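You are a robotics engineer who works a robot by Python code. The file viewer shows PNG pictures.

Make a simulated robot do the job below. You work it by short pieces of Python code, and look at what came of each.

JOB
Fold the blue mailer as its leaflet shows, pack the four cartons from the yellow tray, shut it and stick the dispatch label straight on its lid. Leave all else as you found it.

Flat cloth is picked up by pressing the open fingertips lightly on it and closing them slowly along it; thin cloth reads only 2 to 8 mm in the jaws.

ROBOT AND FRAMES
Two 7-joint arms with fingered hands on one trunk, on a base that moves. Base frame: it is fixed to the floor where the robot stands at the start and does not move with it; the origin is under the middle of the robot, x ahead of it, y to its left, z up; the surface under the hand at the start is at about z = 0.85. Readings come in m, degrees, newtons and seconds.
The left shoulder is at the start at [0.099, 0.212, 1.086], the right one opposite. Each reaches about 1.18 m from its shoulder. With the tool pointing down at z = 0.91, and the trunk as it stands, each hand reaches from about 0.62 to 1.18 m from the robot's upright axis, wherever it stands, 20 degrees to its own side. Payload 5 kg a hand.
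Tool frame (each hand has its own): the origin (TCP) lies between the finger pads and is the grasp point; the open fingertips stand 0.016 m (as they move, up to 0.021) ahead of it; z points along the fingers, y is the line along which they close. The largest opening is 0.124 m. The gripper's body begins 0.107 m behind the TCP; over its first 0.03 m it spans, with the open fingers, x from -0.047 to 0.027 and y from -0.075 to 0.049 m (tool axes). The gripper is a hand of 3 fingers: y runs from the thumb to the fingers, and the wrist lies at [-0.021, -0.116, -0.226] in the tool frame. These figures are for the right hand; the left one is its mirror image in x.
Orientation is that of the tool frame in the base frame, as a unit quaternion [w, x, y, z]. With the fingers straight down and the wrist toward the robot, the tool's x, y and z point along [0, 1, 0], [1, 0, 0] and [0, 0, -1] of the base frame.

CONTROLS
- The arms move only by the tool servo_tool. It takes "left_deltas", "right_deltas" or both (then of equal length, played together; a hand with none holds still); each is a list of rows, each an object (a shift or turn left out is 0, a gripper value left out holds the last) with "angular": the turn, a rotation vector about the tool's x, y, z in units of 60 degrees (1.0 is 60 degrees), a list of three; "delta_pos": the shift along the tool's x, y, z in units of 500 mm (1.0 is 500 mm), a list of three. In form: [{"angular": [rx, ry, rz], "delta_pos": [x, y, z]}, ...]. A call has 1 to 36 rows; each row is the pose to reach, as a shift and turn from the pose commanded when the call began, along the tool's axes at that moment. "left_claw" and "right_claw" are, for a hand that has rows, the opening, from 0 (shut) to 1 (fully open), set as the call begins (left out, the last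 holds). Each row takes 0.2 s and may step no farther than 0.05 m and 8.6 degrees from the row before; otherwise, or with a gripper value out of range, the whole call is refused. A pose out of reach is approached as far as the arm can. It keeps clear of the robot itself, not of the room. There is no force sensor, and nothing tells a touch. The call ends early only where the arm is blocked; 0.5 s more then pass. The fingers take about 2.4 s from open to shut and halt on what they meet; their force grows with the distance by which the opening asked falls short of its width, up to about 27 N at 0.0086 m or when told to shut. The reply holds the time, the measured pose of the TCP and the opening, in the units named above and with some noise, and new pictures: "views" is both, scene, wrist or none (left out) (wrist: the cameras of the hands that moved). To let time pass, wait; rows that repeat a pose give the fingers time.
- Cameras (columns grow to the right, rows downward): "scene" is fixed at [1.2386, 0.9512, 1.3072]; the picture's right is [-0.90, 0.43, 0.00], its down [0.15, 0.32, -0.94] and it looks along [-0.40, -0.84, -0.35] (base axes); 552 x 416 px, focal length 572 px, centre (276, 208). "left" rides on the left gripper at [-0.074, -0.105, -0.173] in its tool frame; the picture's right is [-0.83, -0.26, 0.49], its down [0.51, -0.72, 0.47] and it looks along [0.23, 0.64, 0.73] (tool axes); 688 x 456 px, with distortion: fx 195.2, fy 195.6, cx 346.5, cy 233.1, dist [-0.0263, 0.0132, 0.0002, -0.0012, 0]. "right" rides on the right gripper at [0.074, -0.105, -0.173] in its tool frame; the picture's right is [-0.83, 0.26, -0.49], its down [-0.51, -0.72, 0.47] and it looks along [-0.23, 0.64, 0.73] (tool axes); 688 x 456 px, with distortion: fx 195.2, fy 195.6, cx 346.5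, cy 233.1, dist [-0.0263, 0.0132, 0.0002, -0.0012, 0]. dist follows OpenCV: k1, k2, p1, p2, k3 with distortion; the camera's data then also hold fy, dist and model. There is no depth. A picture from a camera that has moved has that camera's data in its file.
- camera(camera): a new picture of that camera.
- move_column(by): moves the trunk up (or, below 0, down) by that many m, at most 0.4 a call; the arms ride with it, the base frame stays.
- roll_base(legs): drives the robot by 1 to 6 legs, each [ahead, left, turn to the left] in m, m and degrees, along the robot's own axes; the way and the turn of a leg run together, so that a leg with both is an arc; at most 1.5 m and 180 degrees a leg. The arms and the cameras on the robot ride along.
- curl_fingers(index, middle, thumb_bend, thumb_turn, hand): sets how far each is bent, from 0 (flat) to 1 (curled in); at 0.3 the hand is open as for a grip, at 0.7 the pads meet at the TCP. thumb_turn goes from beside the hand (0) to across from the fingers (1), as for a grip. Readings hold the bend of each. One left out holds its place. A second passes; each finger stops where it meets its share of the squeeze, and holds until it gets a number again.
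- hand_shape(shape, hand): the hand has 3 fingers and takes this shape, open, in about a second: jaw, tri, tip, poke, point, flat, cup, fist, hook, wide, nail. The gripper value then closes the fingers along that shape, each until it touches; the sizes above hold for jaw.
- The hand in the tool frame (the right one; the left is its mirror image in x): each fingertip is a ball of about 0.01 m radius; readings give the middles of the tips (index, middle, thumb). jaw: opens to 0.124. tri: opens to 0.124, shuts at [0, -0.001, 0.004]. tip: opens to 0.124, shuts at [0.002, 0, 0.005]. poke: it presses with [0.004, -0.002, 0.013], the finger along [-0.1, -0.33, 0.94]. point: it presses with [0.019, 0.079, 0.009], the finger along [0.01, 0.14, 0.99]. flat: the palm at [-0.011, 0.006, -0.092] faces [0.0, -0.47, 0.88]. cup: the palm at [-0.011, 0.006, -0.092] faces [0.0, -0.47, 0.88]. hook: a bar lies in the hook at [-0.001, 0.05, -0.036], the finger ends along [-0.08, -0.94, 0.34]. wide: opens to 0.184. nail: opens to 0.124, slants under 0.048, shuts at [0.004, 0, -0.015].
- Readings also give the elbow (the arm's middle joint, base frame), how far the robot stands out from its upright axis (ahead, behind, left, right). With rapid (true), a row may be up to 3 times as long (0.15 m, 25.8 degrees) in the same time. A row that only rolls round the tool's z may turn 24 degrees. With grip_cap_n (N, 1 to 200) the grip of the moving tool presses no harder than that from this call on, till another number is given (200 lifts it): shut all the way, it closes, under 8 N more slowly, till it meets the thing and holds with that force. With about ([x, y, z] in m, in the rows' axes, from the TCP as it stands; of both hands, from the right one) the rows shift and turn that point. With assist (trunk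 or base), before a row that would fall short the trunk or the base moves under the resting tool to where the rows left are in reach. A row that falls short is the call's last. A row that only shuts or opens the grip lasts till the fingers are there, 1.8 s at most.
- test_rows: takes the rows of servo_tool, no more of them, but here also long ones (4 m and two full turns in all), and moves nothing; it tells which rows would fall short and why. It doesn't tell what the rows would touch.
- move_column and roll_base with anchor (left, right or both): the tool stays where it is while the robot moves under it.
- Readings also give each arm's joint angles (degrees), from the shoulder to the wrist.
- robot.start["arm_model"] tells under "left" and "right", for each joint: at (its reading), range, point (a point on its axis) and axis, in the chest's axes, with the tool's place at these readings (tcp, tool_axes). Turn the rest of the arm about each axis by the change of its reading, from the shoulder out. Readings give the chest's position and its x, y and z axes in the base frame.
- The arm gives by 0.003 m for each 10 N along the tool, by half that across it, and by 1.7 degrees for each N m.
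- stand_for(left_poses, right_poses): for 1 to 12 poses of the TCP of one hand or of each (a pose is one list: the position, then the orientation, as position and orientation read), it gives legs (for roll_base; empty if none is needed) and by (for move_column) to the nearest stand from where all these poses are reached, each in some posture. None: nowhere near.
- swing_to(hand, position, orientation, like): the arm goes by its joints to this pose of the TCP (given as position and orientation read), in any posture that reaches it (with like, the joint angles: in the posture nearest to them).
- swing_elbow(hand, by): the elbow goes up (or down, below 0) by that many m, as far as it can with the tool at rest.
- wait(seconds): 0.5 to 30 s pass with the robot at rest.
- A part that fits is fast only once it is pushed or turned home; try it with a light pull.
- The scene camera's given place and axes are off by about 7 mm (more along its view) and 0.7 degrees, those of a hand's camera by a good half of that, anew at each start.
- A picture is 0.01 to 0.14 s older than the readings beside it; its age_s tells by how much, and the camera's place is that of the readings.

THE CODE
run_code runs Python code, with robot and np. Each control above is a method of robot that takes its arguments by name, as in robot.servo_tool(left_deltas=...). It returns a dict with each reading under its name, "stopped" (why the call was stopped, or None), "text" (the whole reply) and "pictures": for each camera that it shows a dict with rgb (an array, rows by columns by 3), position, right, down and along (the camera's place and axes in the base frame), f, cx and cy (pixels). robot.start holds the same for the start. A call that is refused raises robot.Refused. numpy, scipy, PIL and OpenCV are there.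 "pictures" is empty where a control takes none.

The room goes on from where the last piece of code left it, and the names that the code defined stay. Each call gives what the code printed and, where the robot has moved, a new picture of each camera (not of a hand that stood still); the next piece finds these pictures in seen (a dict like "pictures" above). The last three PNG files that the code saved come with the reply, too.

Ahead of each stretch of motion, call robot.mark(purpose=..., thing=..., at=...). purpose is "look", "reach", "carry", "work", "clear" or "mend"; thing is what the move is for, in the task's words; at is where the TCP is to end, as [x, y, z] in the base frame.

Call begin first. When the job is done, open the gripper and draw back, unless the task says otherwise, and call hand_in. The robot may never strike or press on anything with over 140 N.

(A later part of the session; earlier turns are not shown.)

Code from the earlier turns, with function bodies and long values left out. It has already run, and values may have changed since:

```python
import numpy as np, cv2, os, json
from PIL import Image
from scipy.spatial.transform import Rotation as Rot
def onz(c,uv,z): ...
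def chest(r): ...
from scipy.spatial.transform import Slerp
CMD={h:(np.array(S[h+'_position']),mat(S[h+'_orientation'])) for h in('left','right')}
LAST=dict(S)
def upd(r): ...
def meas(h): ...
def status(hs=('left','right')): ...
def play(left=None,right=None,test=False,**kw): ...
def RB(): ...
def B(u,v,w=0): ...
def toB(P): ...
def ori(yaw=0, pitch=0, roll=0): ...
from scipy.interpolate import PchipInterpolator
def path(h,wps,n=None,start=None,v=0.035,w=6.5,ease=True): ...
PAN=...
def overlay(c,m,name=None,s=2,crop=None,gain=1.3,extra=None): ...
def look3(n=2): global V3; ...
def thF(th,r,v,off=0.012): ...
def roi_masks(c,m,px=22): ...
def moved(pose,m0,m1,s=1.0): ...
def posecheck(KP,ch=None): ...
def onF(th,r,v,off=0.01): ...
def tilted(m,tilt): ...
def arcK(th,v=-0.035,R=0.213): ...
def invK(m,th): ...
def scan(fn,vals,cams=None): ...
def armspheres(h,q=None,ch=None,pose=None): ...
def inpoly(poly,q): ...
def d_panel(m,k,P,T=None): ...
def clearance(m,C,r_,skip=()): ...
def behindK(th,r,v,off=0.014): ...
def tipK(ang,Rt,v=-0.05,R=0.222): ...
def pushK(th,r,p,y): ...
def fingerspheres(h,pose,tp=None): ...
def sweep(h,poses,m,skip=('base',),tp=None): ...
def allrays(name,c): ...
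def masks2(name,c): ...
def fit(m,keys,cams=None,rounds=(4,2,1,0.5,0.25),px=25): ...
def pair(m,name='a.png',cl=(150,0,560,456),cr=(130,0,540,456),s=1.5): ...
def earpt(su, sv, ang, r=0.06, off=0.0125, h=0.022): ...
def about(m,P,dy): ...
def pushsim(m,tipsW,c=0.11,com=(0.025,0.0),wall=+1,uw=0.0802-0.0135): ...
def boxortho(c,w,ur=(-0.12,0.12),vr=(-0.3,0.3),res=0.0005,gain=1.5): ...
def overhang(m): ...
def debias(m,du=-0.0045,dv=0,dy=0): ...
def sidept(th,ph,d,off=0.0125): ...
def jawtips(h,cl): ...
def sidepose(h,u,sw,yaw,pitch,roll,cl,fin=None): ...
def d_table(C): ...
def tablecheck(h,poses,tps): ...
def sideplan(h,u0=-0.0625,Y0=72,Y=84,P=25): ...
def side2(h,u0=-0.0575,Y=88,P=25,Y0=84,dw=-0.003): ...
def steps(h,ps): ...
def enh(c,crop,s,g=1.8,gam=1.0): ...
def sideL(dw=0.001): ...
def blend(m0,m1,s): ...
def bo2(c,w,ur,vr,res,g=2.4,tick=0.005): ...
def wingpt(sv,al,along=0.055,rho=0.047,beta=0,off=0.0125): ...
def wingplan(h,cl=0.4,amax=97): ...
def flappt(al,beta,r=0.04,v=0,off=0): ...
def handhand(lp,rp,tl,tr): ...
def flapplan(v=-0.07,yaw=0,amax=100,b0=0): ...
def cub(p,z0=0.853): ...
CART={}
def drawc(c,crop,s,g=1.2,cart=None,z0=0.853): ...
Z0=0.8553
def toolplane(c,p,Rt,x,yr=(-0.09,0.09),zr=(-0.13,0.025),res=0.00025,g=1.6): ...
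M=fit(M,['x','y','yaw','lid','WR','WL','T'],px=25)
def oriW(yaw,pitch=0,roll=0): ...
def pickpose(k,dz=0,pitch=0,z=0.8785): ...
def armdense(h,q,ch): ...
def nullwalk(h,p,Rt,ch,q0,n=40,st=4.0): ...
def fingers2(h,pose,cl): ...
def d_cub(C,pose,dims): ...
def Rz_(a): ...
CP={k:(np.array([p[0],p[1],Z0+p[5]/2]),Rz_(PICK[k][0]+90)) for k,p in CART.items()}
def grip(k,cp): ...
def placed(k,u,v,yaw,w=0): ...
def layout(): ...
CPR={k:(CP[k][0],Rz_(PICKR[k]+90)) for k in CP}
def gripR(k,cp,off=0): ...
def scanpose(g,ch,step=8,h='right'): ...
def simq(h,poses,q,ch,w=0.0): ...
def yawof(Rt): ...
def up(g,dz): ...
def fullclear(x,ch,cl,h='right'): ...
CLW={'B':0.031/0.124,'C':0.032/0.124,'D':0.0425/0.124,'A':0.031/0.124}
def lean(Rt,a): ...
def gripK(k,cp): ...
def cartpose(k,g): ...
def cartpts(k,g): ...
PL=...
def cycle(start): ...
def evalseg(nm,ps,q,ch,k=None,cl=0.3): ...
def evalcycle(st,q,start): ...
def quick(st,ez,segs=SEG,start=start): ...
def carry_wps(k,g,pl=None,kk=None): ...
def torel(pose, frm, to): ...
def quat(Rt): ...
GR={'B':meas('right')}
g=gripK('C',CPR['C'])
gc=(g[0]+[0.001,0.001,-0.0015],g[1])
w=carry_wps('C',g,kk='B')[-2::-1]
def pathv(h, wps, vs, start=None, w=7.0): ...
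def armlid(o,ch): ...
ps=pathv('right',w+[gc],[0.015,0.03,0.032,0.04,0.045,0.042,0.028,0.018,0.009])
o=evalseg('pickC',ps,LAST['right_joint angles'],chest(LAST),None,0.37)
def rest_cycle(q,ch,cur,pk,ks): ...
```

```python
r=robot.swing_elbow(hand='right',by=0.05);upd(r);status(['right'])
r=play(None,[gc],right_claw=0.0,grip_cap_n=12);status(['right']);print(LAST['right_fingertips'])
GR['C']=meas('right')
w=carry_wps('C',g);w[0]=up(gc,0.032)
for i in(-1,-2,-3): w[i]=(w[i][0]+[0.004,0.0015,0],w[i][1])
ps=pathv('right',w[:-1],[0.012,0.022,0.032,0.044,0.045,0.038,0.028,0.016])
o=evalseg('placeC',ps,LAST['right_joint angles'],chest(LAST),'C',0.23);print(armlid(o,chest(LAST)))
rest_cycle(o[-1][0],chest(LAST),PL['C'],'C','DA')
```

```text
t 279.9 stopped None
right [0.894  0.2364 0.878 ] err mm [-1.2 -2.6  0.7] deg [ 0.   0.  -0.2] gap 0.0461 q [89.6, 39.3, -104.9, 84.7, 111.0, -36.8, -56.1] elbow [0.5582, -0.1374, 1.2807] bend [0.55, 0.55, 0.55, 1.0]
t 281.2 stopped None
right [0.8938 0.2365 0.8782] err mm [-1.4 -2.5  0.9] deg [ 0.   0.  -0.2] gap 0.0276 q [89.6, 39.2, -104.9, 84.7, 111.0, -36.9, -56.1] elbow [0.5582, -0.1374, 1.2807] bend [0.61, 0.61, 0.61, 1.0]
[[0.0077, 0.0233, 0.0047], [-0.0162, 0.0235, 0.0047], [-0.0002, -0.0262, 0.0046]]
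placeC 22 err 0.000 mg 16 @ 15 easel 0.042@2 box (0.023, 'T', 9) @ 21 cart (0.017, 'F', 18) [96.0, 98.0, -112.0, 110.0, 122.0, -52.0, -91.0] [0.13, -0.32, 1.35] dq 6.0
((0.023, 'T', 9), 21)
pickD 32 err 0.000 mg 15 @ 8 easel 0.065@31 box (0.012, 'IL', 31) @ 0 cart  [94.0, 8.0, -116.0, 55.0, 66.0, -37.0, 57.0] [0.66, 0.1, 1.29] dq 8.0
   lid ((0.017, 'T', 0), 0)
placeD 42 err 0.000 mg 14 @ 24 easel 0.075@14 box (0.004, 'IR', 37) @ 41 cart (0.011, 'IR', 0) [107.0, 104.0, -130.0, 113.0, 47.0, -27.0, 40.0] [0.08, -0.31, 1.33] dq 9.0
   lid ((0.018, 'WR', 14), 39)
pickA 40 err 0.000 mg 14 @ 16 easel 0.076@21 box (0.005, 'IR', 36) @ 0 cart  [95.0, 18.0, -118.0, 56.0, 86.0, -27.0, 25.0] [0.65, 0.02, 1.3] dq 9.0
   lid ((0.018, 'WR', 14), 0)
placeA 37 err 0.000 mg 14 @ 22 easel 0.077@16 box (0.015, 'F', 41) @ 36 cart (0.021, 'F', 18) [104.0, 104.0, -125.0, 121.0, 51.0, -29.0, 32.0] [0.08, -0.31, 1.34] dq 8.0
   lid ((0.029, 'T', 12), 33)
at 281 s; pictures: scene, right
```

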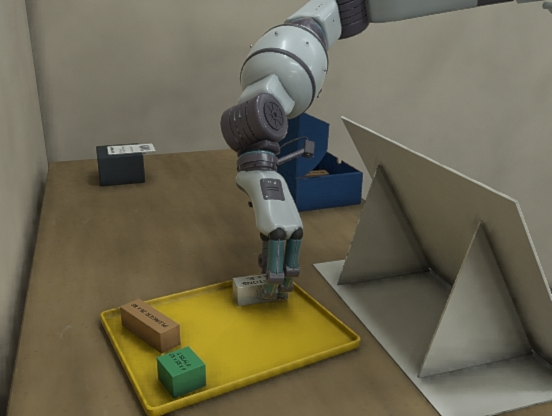

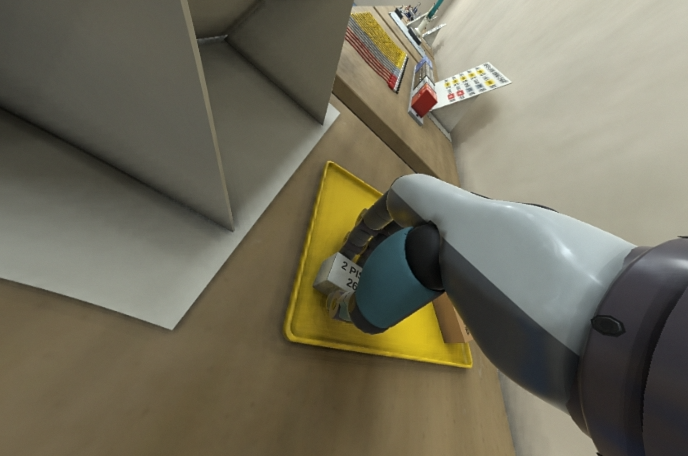

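```python
PL['C']=(B(-0.038,0.031,0.0245),lean(ori(84),6))
w=carry_wps('C',g);w[0]=up(gc,0.032)
for i in(-1,-2,-3): w[i]=(w[i][0]+[0.003,0.001,0],w[i][1])
w[-3]=(w[-3][0]+B(0,-0.012,0)-B(0,0,0),w[-3][1])
ps=pathv('right',w[:-1],[0.012,0.022,0.032,0.044,0.045,0.036,0.022,0.012])
o=evalseg('placeC',ps,LAST['right_joint angles'],chest(LAST),'C',0.23);print(armlid(o,chest(LAST)));print([(toB(p[0])*1000).round().tolist() for p in ps[-9:]])
robot.mark(purpose='carry',thing='white carton',at=PL['C'][0].tolist())
r=play(None,ps);status(['right']);print(toB(meas('right')[0]))
look3(2)
overlay(V3['right'],M,'a.png',3,(180,130,480,420),1.4,extra=cartpts('C',meas('right')))
```

```text
placeC 24 err 0.000 mg 15 @ 15 easel 0.042@2 box (0.02, 'WL', 43) @ 13 cart (0.016, 'F', 18) [96.0, 98.0, -112.0, 111.0, 122.0, -51.0, -90.0] [0.13, -0.32, 1.35] dq 6.0
((0.024, 'T', 9), 23)
[[-55.0, 183.0, 136.0], [-60.0, 151.0, 133.0], [-59.0, 122.0, 132.0], [-57.0, 94.0, 130.0], [-55.0, 70.0, 128.0], [-53.0, 48.0, 124.0], [-47.0, 39.0, 110.0], [-42.0, 35.0, 96.0], [-37.0, 32.0, 85.0]]
t 286.7 stopped None
right [ 0.5577 -0.1577  0.9385] err mm [-0.7 -0.2  1.5] deg [ 0.2 -0.1 -0.2] gap 0.0253 q [97.6, 98.1, -113.2, 110.9, 121.7, -51.3, -90.2] elbow [0.1296, -0.3182, 1.3547] bend [0.62, 0.61, 0.61, 1.0]
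[-0.03779132  0.0320146   0.0865    ]
at 287 s; pictures: scene, right, a.png
```

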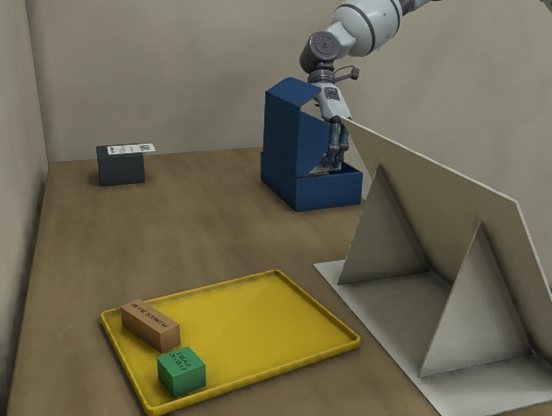

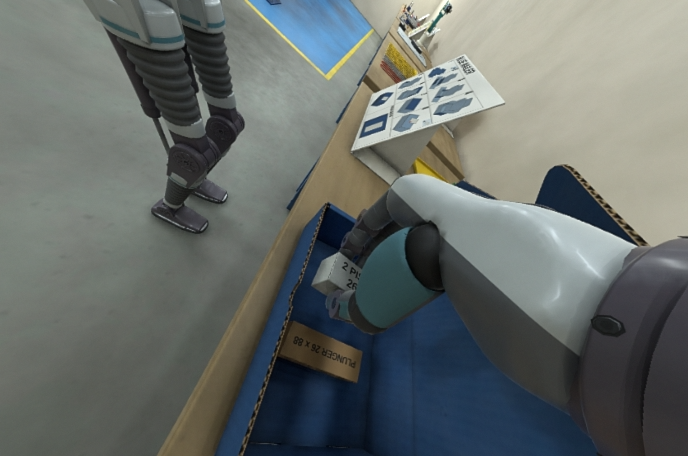

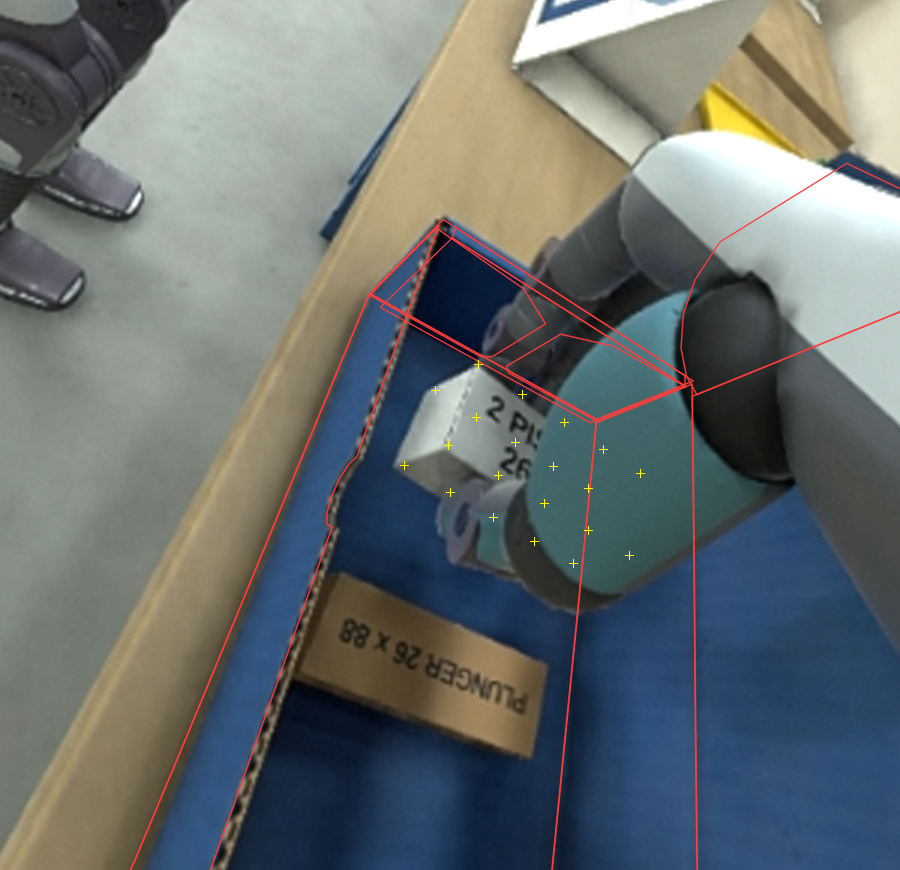

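```python
px=np.array([[340,573],[548,663],[532,758],[303,672]])/3+[180,130]
Bt=toB(onz(V3['right'],px,0.852+0.0325));print(Bt.round(4))
pl=(PL['C'][0]+[0.002,0.0005,0],PL['C'][1])
r=play(None,pathv('right',[pl],[0.022,0.01]));status(['right']);print(toB(meas('right')[0]))
robot.mark(purpose='clear',thing='white carton',at=pl[0].tolist())
r=play(None,[pl],right_claw=0.33);status(['right'])
look3(2)
overlay(V3['right'],M,'a.png',3,(180,130,480,420),1.5,extra=cartpts('C',meas('right')))
```

```text
[[-0.0594 -0.0151  0.0325]
 [ 0.0387 -0.0219  0.0325]
 [ 0.0366 -0.0542  0.0325]
 [-0.0608 -0.0462  0.0325]]
t 287.8 stopped None
right [ 0.5593 -0.1616  0.8775] err mm [-0.1 -3.4  1. ] deg [ 0.1 -0.2 -0.3] gap 0.0255 q [93.5, 93.7, -117.2, 106.6, 125.8, -44.6, -97.1] elbow [0.1629, -0.3213, 1.3484] bend [0.62, 0.62, 0.61, 1.0]
[-0.03577302  0.02831373  0.0255    ]
t 289.1 stopped None
right [ 0.5576 -0.1592  0.8764] err mm [-1.8 -1.  -0.1] deg [-0.1 -0.2 -0.4] gap 0.0416 q [93.4, 93.7, -117.2, 106.7, 125.7, -44.4, -97.0] elbow [0.1629, -0.3213, 1.3484] bend [0.57, 0.56, 0.57, 1.0]
at 289 s; pictures: scene, right, a.png
```

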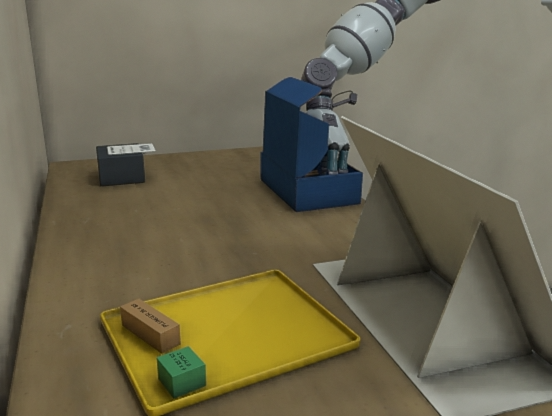

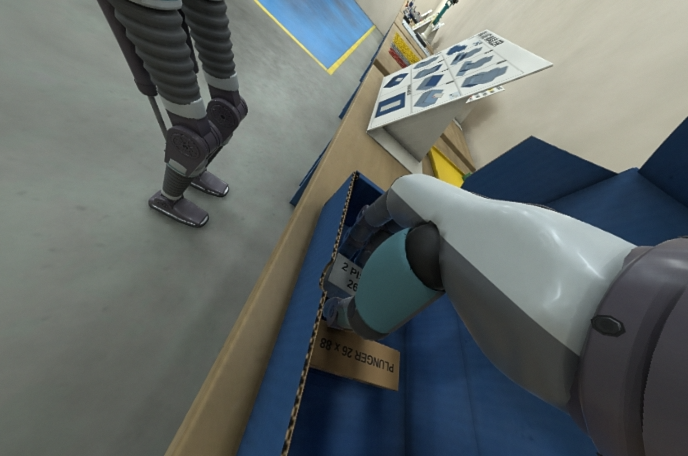

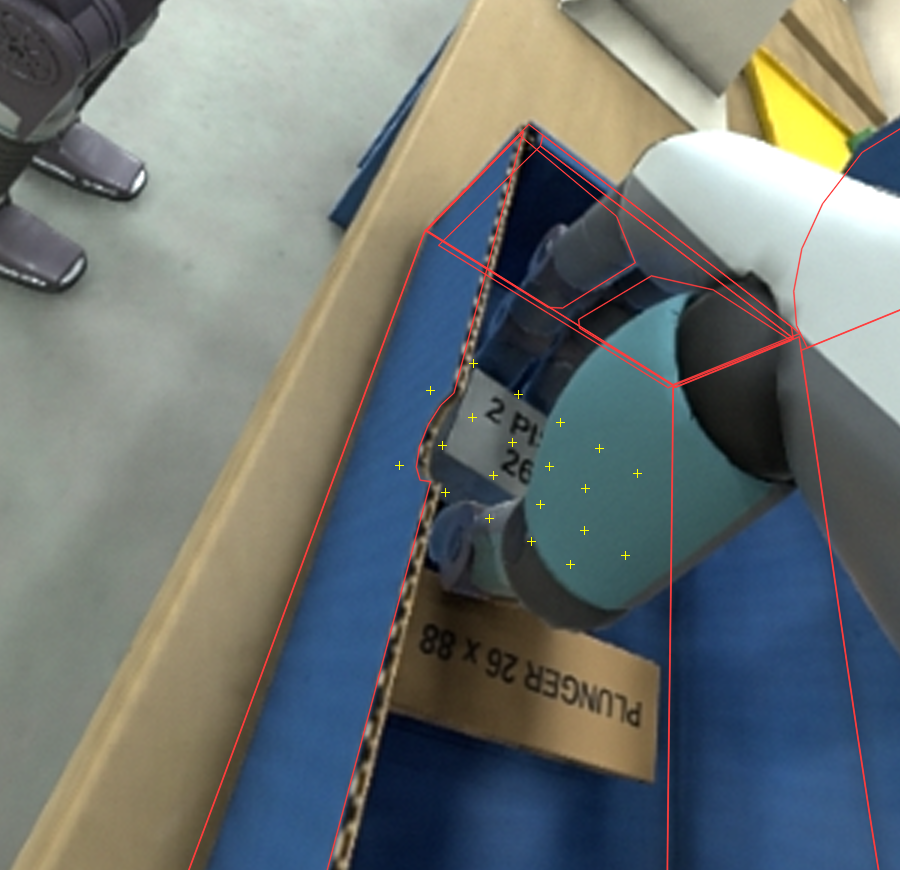

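```python
PL['D']=(B(-0.009,0.074,0.0245),ori(-3))
def D_wps(g):
    y0=yawof(g[1]);f=lambda y,l=0:lean(oriW(y),l)
    return [up(g,0.04),(g[0]+[-0.02,-0.04,0.085],f(y0+4)),(np.array([0.88,0.08,0.99]),f(42)),(np.array([0.71,0.025,0.995]),f(58,2)),(B(-0.062,0.175,0.135),f(52,2)),(B(-0.062,0.095,0.125),f(22)),(B(-0.04,0.076,0.113),f(-4)),(B(-0.012,0.074,0.09),PL['D'][1]),PL['D']]
g=gripK('D',CPR['D']);gc=(g[0]+[0.001,0.001,-0.0015],g[1])
w=[(B(-0.039,0.032,0.085),PL['C'][1]),(B(-0.054,0.055,0.122),PL['C'][1]),(B(-0.06,0.175,0.135),lean(oriW(72),5)),(np.array([0.71,0.025,0.995]),lean(oriW(62),3)),(np.array([0.88,0.08,0.99]),oriW(44)),(g[0]+[-0.025,-0.05,0.09],oriW(13)),up(gc,0.055)]
ps=pathv('right',w,[0.014,0.028,0.032,0.042,0.046,0.046,0.034,0.014])
ch=chest(LAST)
o=evalseg('pickD',ps,LAST['right_joint angles'],ch,None,0.33);print(armlid(o,ch))
o=evalseg('down',pathv('right',[gc],[0.015,0.01],start=ps[-1]),o[-1][0],ch,None,0.46)
p2=pathv('right',D_wps(g),[0.012,0.025,0.038,0.046,0.046,0.04,0.034,0.026,0.018,0.01],start=g)
o=evalseg('placeD',p2,o[-1][0],ch,'D',0.40);print(armlid(o,ch));print([fullclear(x,ch,0.36)[1] for x in o[-14:]])
```

```text
pickD 27 err 0.000 mg 14 @ 7 easel 0.072@16 box (0.006, 'IL', 31) @ 0 cart  [94.0, 11.0, -107.0, 59.0, 63.0, -44.0, 53.0] [0.66, 0.07, 1.3] dq 10.0
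((0.014, 'T', 0), 0)
down 5 err 0.000 mg 32 @ 4 easel 0.054@4 box (0.177, 'T', 7) @ 4 cart  [90.0, 9.0, -108.0, 55.0, 61.0, -41.0, 53.0] [0.66, 0.09, 1.27] dq 1.0
placeD 37 err 0.000 mg 9 @ 28 easel 0.062@0 box (0.008, 'WL', 37) @ 23 cart (0.013, 'IL', 18) [108.0, 95.0, -137.0, 127.0, 21.0, -40.0, 74.0] [0.15, -0.32, 1.34] dq 10.0
((0.025, 'T', 12), 30)
[(0.009, 'WL', 37), (0.017, 'WL', 37), (0.016, 'WL', 31), (0.017, 'WL', 31), (0.021, 'WL', 31), (0.025, 'WL', 31), (0.029, 'F', 40), (0.025, 'T', 12), (0.014, 'lid', 31), (0.013, 'lid', 31), (0.013, 'lid', 31), (0.013, 'lid', 31), (0.013, 'lid', 31), (0.013, 'F', 42)]
at 289 s; pictures: none, as the robot has not moved
```

```python
robot.mark(purpose='reach',thing='green carton',at=g[0].tolist())
r=play(None,ps);status(['right'])
look3(3)
Image.fromarray(drawc(V3['right'],(200,200,420,420),5,1.1,cart={k:CART[k] for k in'AD'},z0=Z0)).save('a.png')
```

```text
t 295.5 stopped None
right [1.0885 0.3844 0.9338] err mm [-0.8 -2.9  1.3] deg [ 0.   0.  -0.1] gap 0.0415 q [93.4, 11.8, -105.3, 60.1, 61.5, -44.9, 53.3] elbow [0.6554, 0.0686, 1.2942] bend [0.57, 0.56, 0.56, 1.0]
at 295 s; pictures: scene, right, a.png
```

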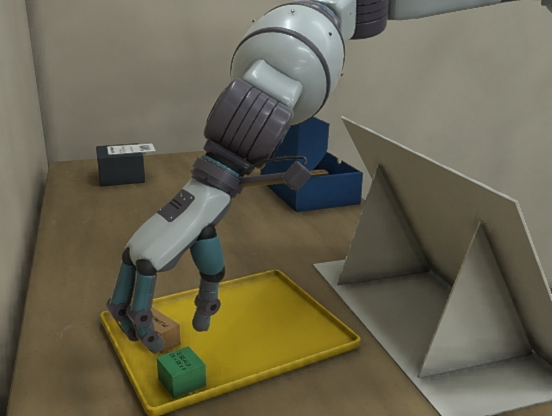

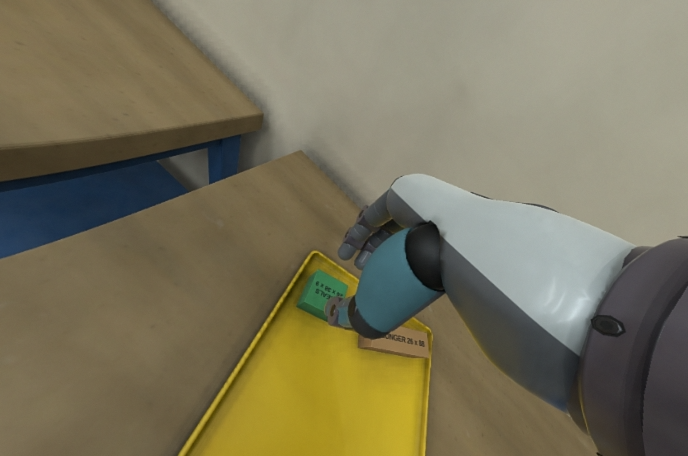

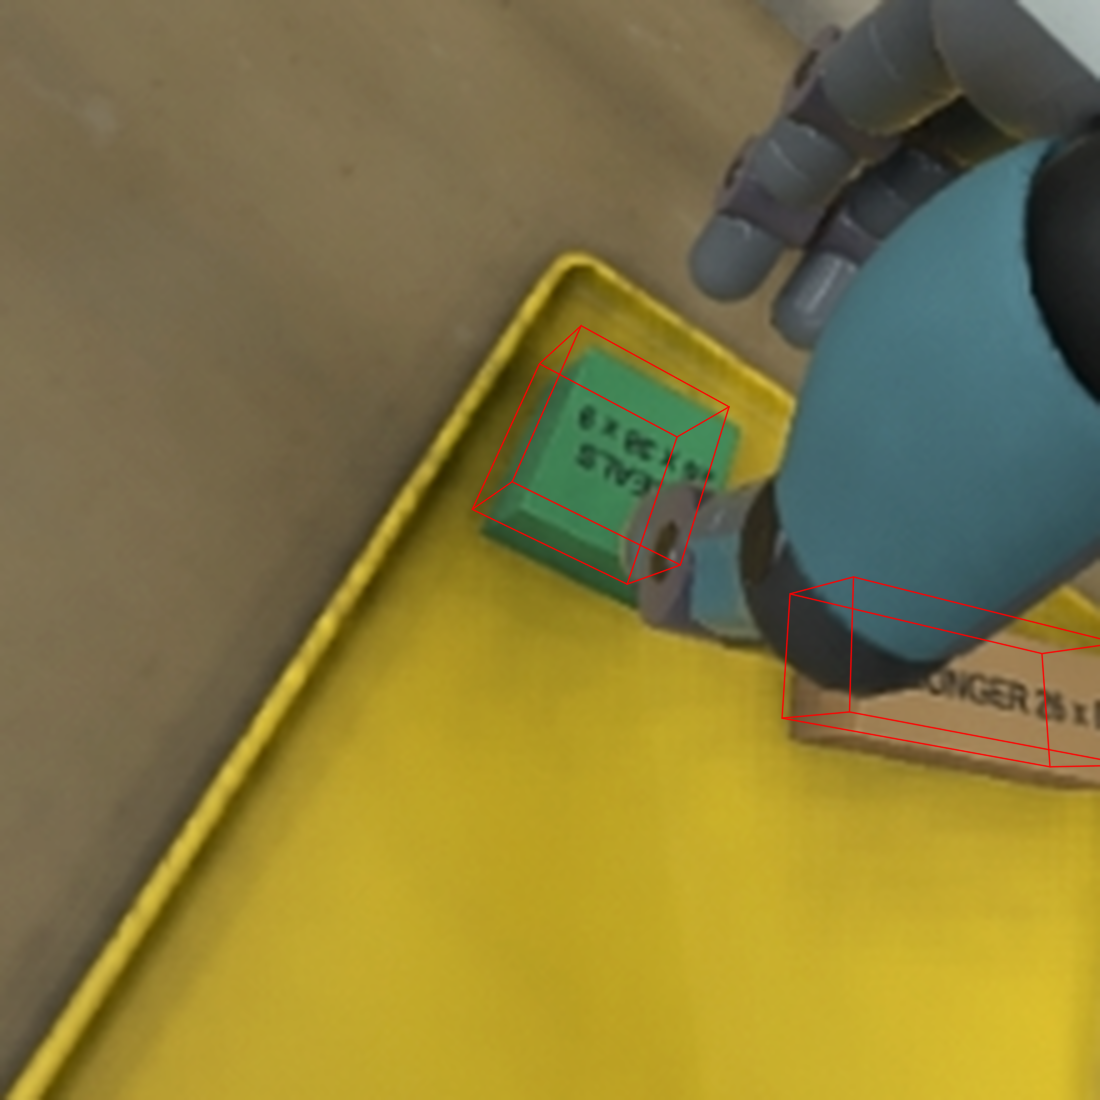

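```python
c=V3['right'];P=onz(c,np.array([[590,352],[740,428],[520,508]])/5+[200,200],Z0+0.0303);print(P.round(4),cub(CART['D'],Z0)[:4].round(4))
for k in 'AD':
    d=np.array([-0.004,-0.0005,0]);CART[k][:2]+=d[:2];CP[k]=(CP[k][0]+d,CP[k][1]);CPR[k]=(CPR[k][0]+d,CPR[k][1])
g=gripK('D',CPR['D']);gc=(g[0]+[0.0008,0.002,-0.0015],g[1])
ps=pathv('right',[up(gc,0.035),gc],[0.006,0.012,0.01]);print(len(ps))
r=play(None,ps,right_claw=0.47);status(['right']);print(meas('right')[0]-g[0])
r=play(None,[gc],right_claw=0.0,grip_cap_n=12);status(['right']);print(LAST['right_fingertips']);GR['D']=meas('right')
```

```text
[[1.1013 0.4064 0.8856]
 [1.1099 0.3622 0.8856]
 [1.06   0.4004 0.8856]] [[1.0637 0.4051 0.8856]
 [1.1057 0.412  0.8856]
 [1.113  0.3675 0.8856]
 [1.071  0.3606 0.8856]]
6
t 297.2 stopped None
right [1.0832 0.3861 0.8791] err mm [-1.9 -1.7  1.6] deg [ 0.  -0.2 -0.1] gap 0.0553 q [89.6, 10.3, -106.4, 56.7, 59.0, -41.6, 54.5] elbow [0.6549, 0.0818, 1.2624] bend [0.51, 0.51, 0.53, 1.0]
[-0.0011418   0.0003154   0.00012629]
t 299.4 stopped None
right [1.0829 0.3864 0.8796] err mm [-2.2 -1.4  2.1] deg [ 0.1 -0.2 -0.1] gap 0.0401 q [89.7, 10.3, -106.4, 56.8, 59.0, -41.7, 54.6] elbow [0.6549, 0.0818, 1.2624] bend [0.57, 0.57, 0.57, 1.0]
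[[0.0093, 0.0295, 0.0044], [-0.0166, 0.0286, 0.0056], [-0.0005, -0.0305, 0.0027]]
at 299 s; pictures: scene, right
```

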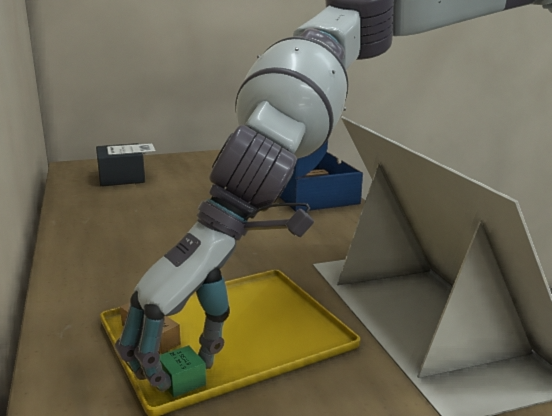

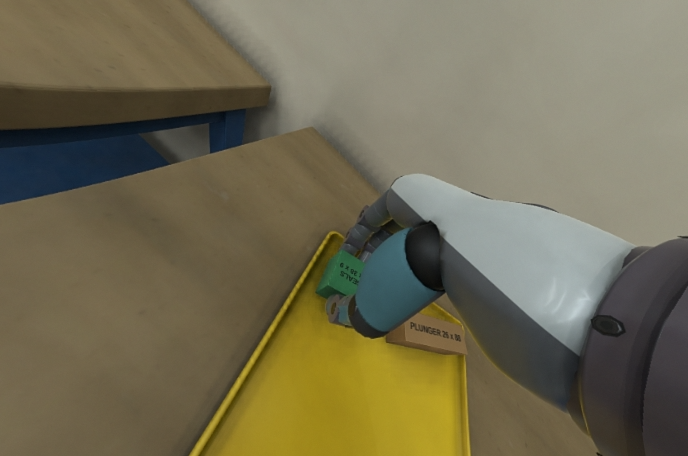

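```python
w=D_wps(g);w[0]=up(gc,0.04)
w[4]=(B(-0.068,0.175,0.135),w[4][1]);w[5]=(B(-0.066,0.095,0.125),w[5][1])
w[-2]=(B(-0.011,0.074,0.095),w[-2][1])
ps=pathv('right',w[:-1],[0.012,0.025,0.038,0.046,0.046,0.04,0.034,0.024,0.012])
ch=chest(LAST);o=evalseg('placeD',ps,LAST['right_joint angles'],ch,'D',0.33);print(armlid(o,ch))
assert min(x[3] for x in o)>7 and len(ps)<=36
robot.mark(purpose='carry',thing='green carton',at=PL['D'][0].tolist())
r=play(None,ps);status(['right']);print(toB(meas('right')[0]))
look3(2)
overlay(V3['right'],M,'a.png',3,(200,130,500,450),1.5,extra=cartpts('D',meas('right')))
```

```text
placeD 33 err 0.000 mg 9 @ 29 easel 0.058@0 box (0.014, 'lid', 31) @ 32 cart (0.013, 'IL', 18) [108.0, 101.0, -126.0, 132.0, 35.0, -46.0, 60.0] [0.11, -0.31, 1.34] dq 10.0
((0.026, 'T', 12), 31)
t 306.4 stopped None
right [ 0.5867 -0.1204  0.9481] err mm [-2.2 -1.5  1.1] deg [ 0.2 -0.3  0.1] gap 0.0376 q [107.0, 101.4, -125.1, 132.3, 34.9, -45.4, 60.1] elbow [0.1053, -0.3119, 1.3349] bend [0.57, 0.57, 0.58, 1.0]
[-0.01305955  0.07227164  0.0961    ]
at 306 s; pictures: scene, right, a.png
```

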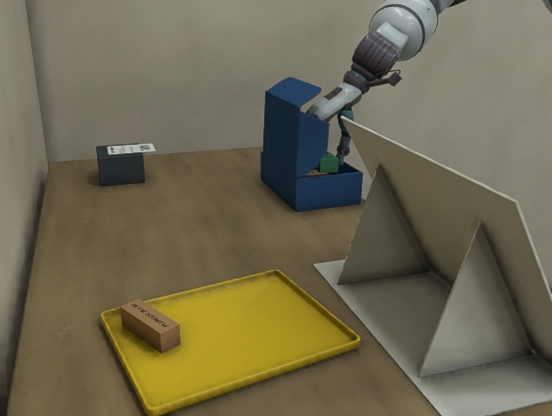

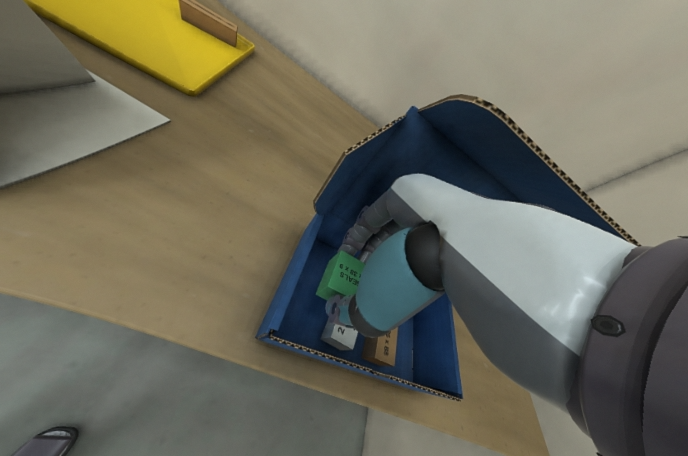

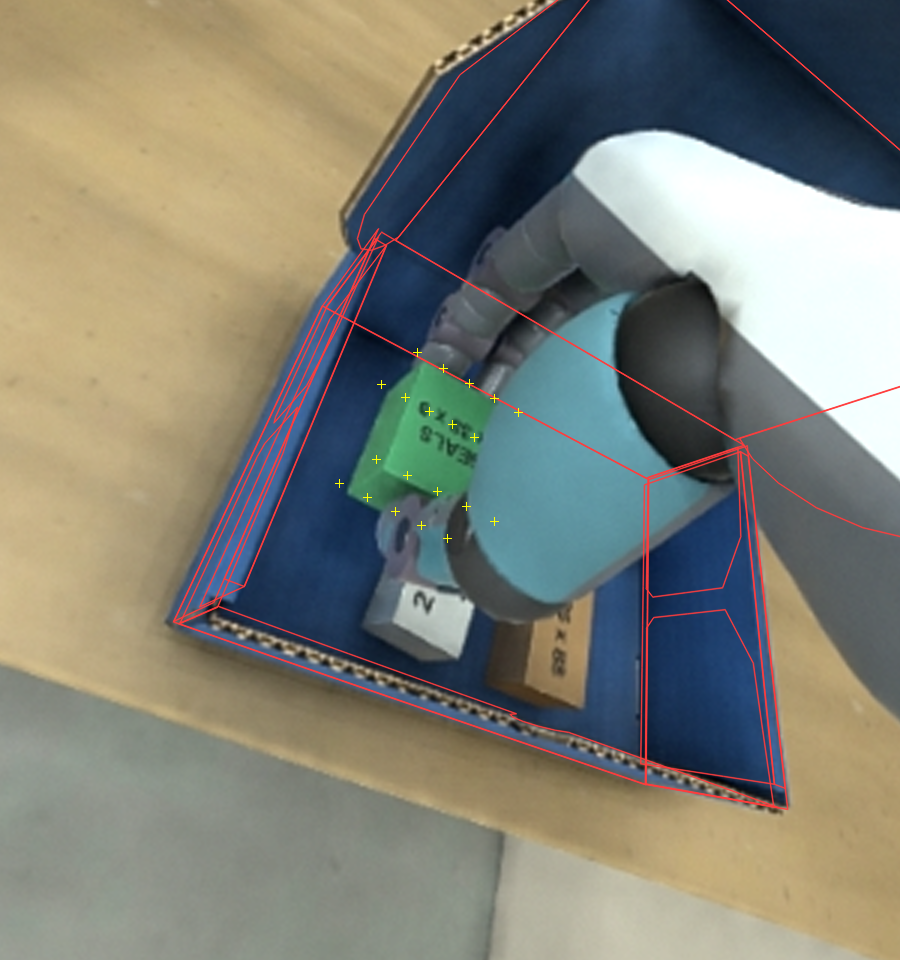

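```python
pl=(B(-0.008,0.0775,0.0255),PL['D'][1])
r=play(None,pathv('right',[pl],[0.022,0.01]));status(['right']);print(toB(meas('right')[0]))
robot.mark(purpose='clear',thing='green carton',at=pl[0].tolist())
r=play(None,[pl],right_claw=0.40);status(['right'])
look3(2)
overlay(V3['right'],M,'a.png',3,(200,130,500,450),1.5,extra=cartpts('D',meas('right')))
```

```text
t 307.8 stopped None
right [ 0.5891 -0.1161  0.8784] err mm [-3.2 -0.3  0.9] deg [ 0.1 -0.2  0.1] gap 0.0376 q [102.0, 93.8, -132.5, 126.8, 19.8, -40.0, 76.0] elbow [0.156, -0.3187, 1.3429] bend [0.57, 0.57, 0.58, 1.0]
[-0.0111459   0.07680903  0.0264    ]
t 308.9 stopped None
right [ 0.5891 -0.116   0.8788] err mm [-3.2 -0.2  1.3] deg [ 0.1 -0.3  0.1] gap 0.0476 q [102.0, 93.9, -132.5, 126.9, 19.9, -40.0, 75.9] elbow [0.156, -0.3187, 1.3429] bend [0.53, 0.54, 0.54, 1.0]
at 309 s; pictures: scene, right, a.png
```

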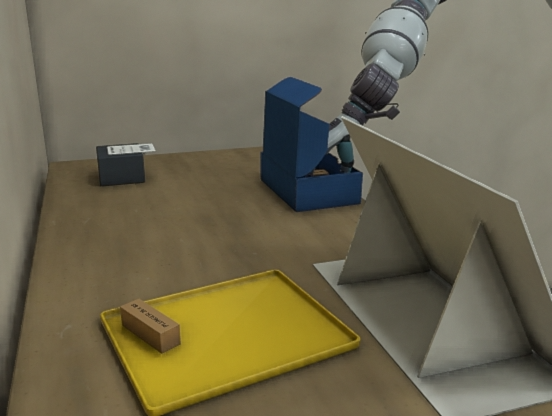

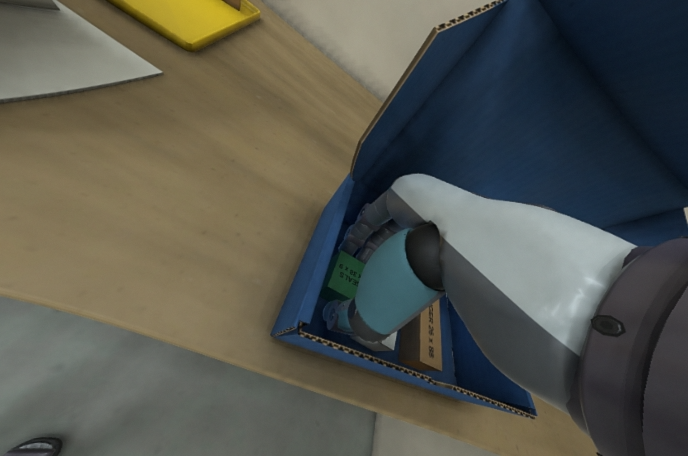

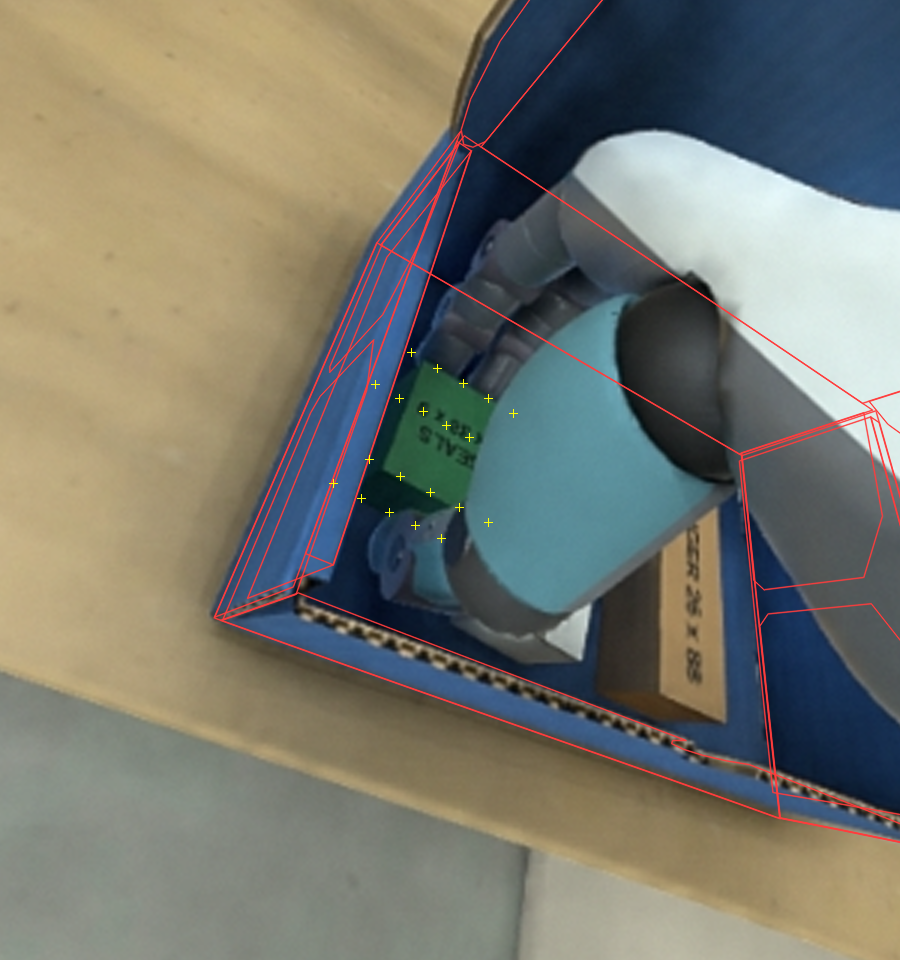

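```python
g=gripK('A',CPR['A']);gc=(g[0]+[0.0015,0.002,-0.0015],g[1]);f=lambda y,l=0:lean(oriW(y),l)
w=[(B(-0.010,0.076,0.085),PL['D'][1]),(B(-0.04,0.078,0.113),f(-3)),(B(-0.068,0.097,0.125),f(24)),(B(-0.07,0.175,0.135),f(52,2)),(np.array([0.71,0.025,0.995]),f(58,2)),(np.array([0.88,0.08,0.99]),f(42)),(g[0]+[-0.03,-0.03,0.085],f(23)),up(gc,0.04),gc]
ps=pathv('right',w,[0.014,0.028,0.03,0.036,0.042,0.046,0.046,0.034,0.018,0.009])
ch=chest(LAST);o=evalseg('pickA',ps,LAST['right_joint angles'],ch,None,0.39);print(armlid(o,ch),[fullclear(x,ch,0.39)[1] for x in o[:14]])
print([((p[0]-gc[0])*1000).round().tolist() for p in ps[-7:]])
PL['A']=(B(-0.014,-0.002,0.056),ori(2))
def A_wps(g):
    return [up(g,0.04),(g[0]+[-0.03,-0.03,0.085],f(23)),(np.array([0.88,0.08,0.99]),f(42)),(np.array([0.71,0.025,0.995]),f(58,2)),(B(-0.07,0.175,0.135),f(54,2)),(B(-0.068,0.07,0.126),f(28)),(B(-0.045,0.012,0.115),f(3)),(B(-0.018,-0.002,0.095),PL['A'][1]),PL['A']]
p2=pathv('right',A_wps(gc),[0.012,0.025,0.038,0.046,0.046,0.04,0.036,0.028,0.018,0.01],start=gc)
o=evalseg('placeA',p2,o[-1][0],ch,'A',0.25);print(armlid(o,ch));print([fullclear(x,ch,0.3)[1] for x in o[-14:]])
```

```text
pickA 34 err 0.000 mg 9 @ 5 easel 0.072@33 box (0.011, 'lid', 31) @ 0 cart  [88.0, 19.0, -104.0, 55.0, 77.0, -33.0, 23.0] [0.63, 0.01, 1.26] dq 11.0
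((0.024, 'WL', 13), 0) [(0.011, 'lid', 31), (0.011, 'lid', 31), (0.012, 'lid', 31), (0.025, 'F', 40), (0.025, 'WL', 31), (0.021, 'WL', 31), (0.018, 'WL', 31), (0.018, 'WL', 31), (0.021, 'WL', 37), (0.015, 'WL', 37), (0.021, 'WL', 37), (0.043, 'WL', 37), (0.049, 'SL', 40), (0.057, 'PL', 40)]
[[-31.0, -32.0, 86.0], [-14.0, -14.0, 71.0], [-3.0, -3.0, 54.0], [0.0, 0.0, 36.0], [0.0, 0.0, 21.0], [0.0, 0.0, 10.0], [0.0, 0.0, 0.0]]
placeA 32 err 0.000 mg 10 @ 18 easel 0.077@8 box (0.017, 'F', 41) @ 31 cart (0.023, 'F', 18) [100.0, 103.0, -123.0, 122.0, 42.0, -31.0, 46.0] [0.09, -0.31, 1.35] dq 9.0
((0.026, 'T', 12), 27)
[(0.05, 'PL', 40), (0.044, 'WL', 37), (0.022, 'WL', 37), (0.031, 'WL', 37), (0.037, 'T', 14), (0.035, 'T', 14), (0.033, 'T', 14), (0.032, 'T', 14), (0.031, 'F', 40), (0.026, 'T', 12), (0.022, 'lid', 37), (0.02, 'lid', 37), (0.018, 'F', 41), (0.015, 'F', 41)]
at 309 s; pictures: none, as the robot has not moved
```

```python
robot.mark(purpose='reach',thing='far brown carton',at=g[0].tolist())
r=play(None,ps);status(['right']);print(meas('right')[0]-g[0])
look3(2)
Image.fromarray(drawc(V3['right'],(230,180,450,400),4,1.1,cart={k:CART[k] for k in'A'},z0=Z0)).save('a.png')
if not r['stopped'] and abs(meas('right')[0][2]-g[0][2])<0.003:
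    r=play(None,[gc],right_claw=0.0,grip_cap_n=12);status(['right']);print(LAST['right_fingertips']);GR['A']=meas('right')
```

```text
t 316.2 stopped None
right [1.093  0.2662 0.8796] err mm [-1.9 -2.2  2. ] deg [-0.1 -0.2 -0.2] gap 0.0479 q [84.1, 20.5, -95.7, 56.0, 70.1, -37.1, 21.7] elbow [0.6205, -0.001, 1.2408] bend [0.54, 0.54, 0.54, 1.0]
[-0.00035129 -0.0001835   0.00052691]
t 317.5 stopped None
right [1.0934 0.2676 0.8797] err mm [-1.5 -0.8  2.1] deg [-0.1 -0.2 -0.2] gap 0.0247 q [84.1, 20.4, -95.6, 55.8, 70.1, -37.1, 21.6] elbow [0.6225, -0.0027, 1.2406] bend [0.62, 0.62, 0.61, 1.0]
[[0.0096, 0.0212, 0.0055], [-0.0158, 0.0215, 0.005], [0.0001, -0.0263, 0.0035]]
at 317 s; pictures: scene, right, a.png
```

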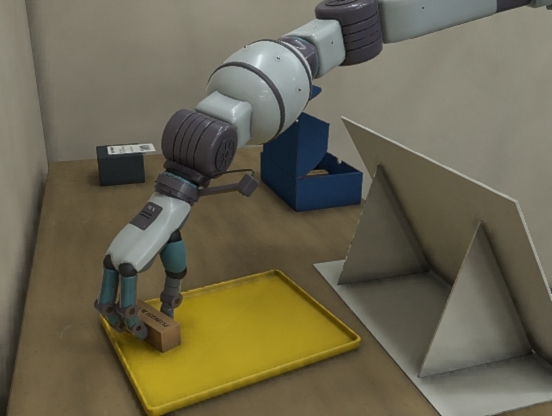

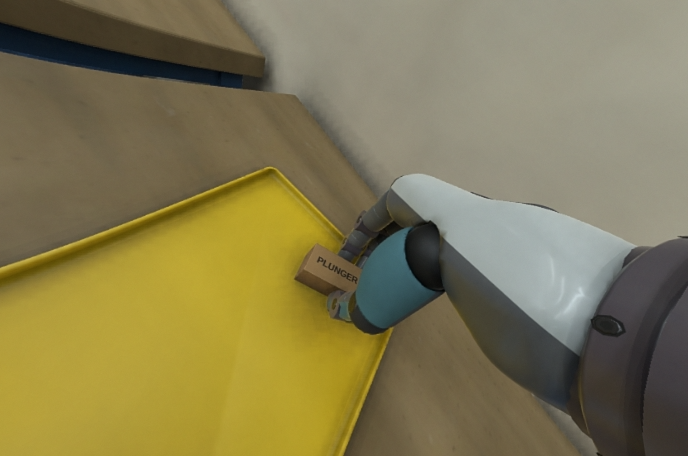

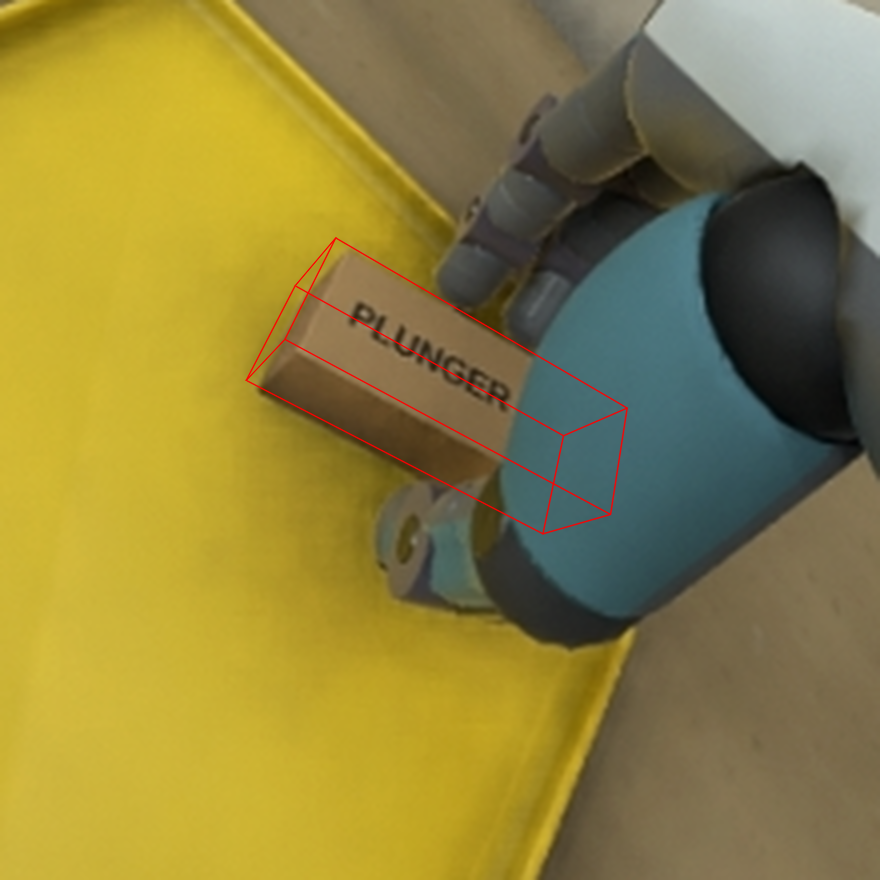

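```python
PL['A']=(B(-0.011,0.002,0.0565),ori(0))
w=A_wps(gc);w[-2]=(B(-0.014,0.002,0.092),PL['A'][1])
ps=pathv('right',w,[0.012,0.025,0.038,0.046,0.046,0.04,0.036,0.026,0.016,0.008])
o=evalseg('placeA',ps,LAST['right_joint angles'],chest(LAST),'A',0.25);print(armlid(o,chest(LAST)))
assert min(x[3] for x in o)>7 and len(ps)<=36
robot.mark(purpose='carry',thing='far brown carton',at=PL['A'][0].tolist())
r=play(None,ps);status(['right']);print(toB(meas('right')[0]))
look3(2)
overlay(V3['right'],M,'a.png',3,(200,130,500,450),1.5,extra=cartpts('A',meas('right')))
```

```text
placeA 33 err 0.000 mg 10 @ 18 easel 0.071@0 box (0.019, 'lid', 31) @ 30 cart (0.023, 'F', 18) [91.0, 101.0, -116.0, 122.0, 38.0, -32.0, 54.0] [0.1, -0.31, 1.36] dq 9.0
((0.026, 'T', 12), 28)
t 324.4 stopped None
right [ 0.5808 -0.1909  0.9115] err mm [-0.2 -0.4  3. ] deg [-0.1 -0.1 -0. ] gap 0.0228 q [91.6, 101.5, -115.7, 122.6, 38.1, -31.8, 52.8] elbow [0.0977, -0.3154, 1.3607] bend [0.62, 0.62, 0.61, 1.0]
[-0.01118765  0.00154996  0.0595    ]
at 324 s; pictures: scene, right, a.png
```

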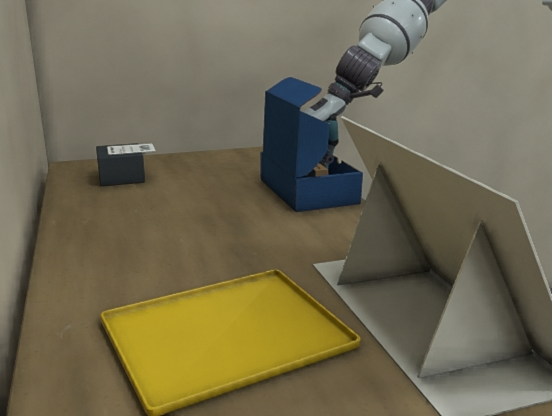

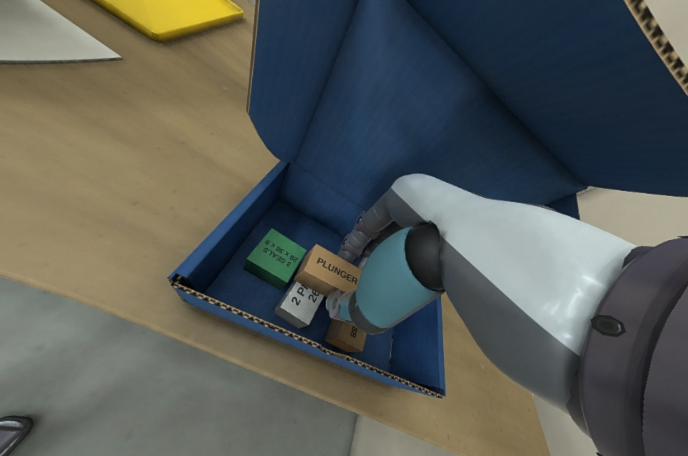

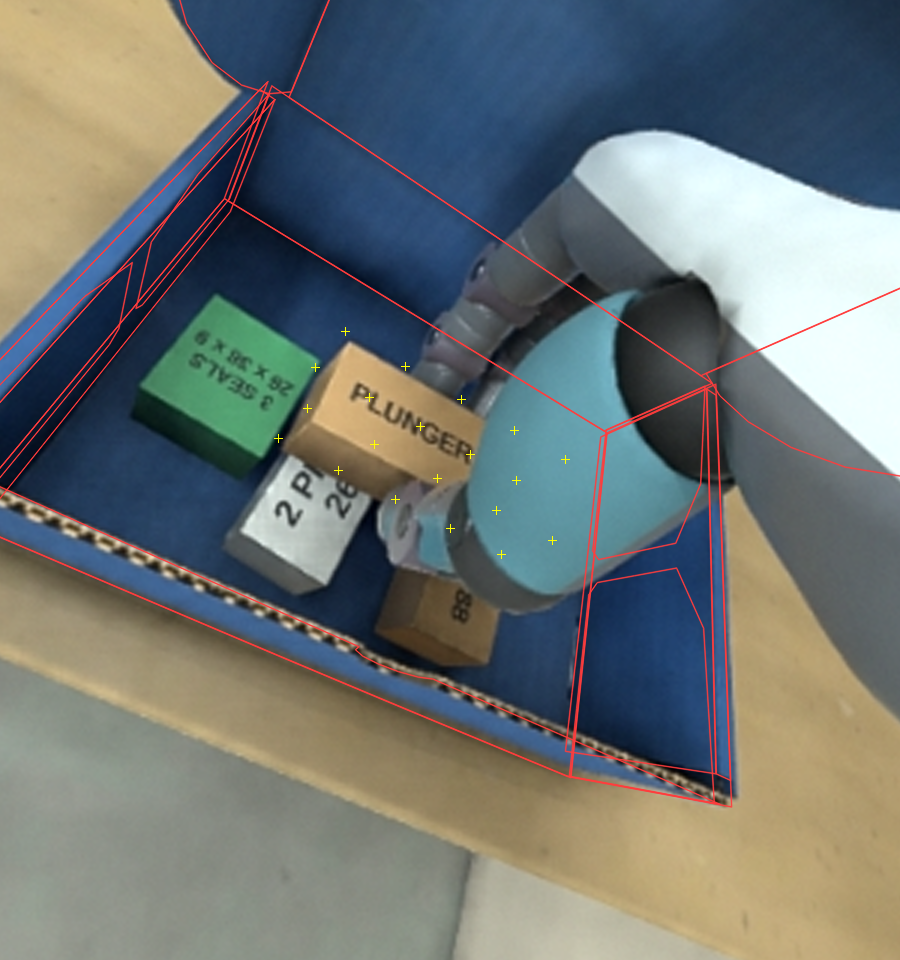

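```python
out=(B(-0.075,-0.02,0.16),ori(22,6))
robot.mark(purpose='clear',thing='far brown carton',at=out[0].tolist())
r=play(None,[CMD['right']],right_claw=0.37);status(['right'])
ps=pathv('right',[(B(-0.013,0.002,0.09),PL['A'][1]),(B(-0.04,-0.005,0.12),ori(8,2)),out],[0.012,0.022,0.028,0.016])
o=evalseg('out',ps,LAST['right_joint angles'],chest(LAST),None,0.37);print(armlid(o,chest(LAST)))
r=play(None,ps);status(['right'])
look3(3);RPK=V3['right']
overlay(V3['right'],M,'a.png',4,(180,160,420,420),1.5)
```

```text
t 325.8 stopped None
right [ 0.5808 -0.1903  0.9079] err mm [-0.2  0.2 -0.6] deg [-0.1 -0.1 -0. ] gap 0.0463 q [91.5, 101.4, -115.9, 122.5, 37.7, -31.7, 53.2] elbow [0.1006, -0.3136, 1.3608] bend [0.55, 0.55, 0.55, 1.0]
out 8 err 0.000 mg 17 @ 4 easel 0.335@0 box (0.015, 'lid', 31) @ 0 cart  [78.0, 117.0, -97.0, 125.0, 99.0, -21.0, -22.0] [-0.0, -0.28, 1.43] dq 14.0
((0.024, 'T', 12), 2)
t 327.9 stopped None
right [ 0.512  -0.2071  1.0129] err mm [-3.  -1.8  0.9] deg [-0.2 -0.1 -0.2] gap 0.0453 q [80.4, 116.6, -98.9, 125.2, 97.7, -22.0, -21.4] elbow [-0.0114, -0.2748, 1.4233] bend [0.55, 0.55, 0.56, 1.0]
at 328 s; pictures: scene, right, a.png
```

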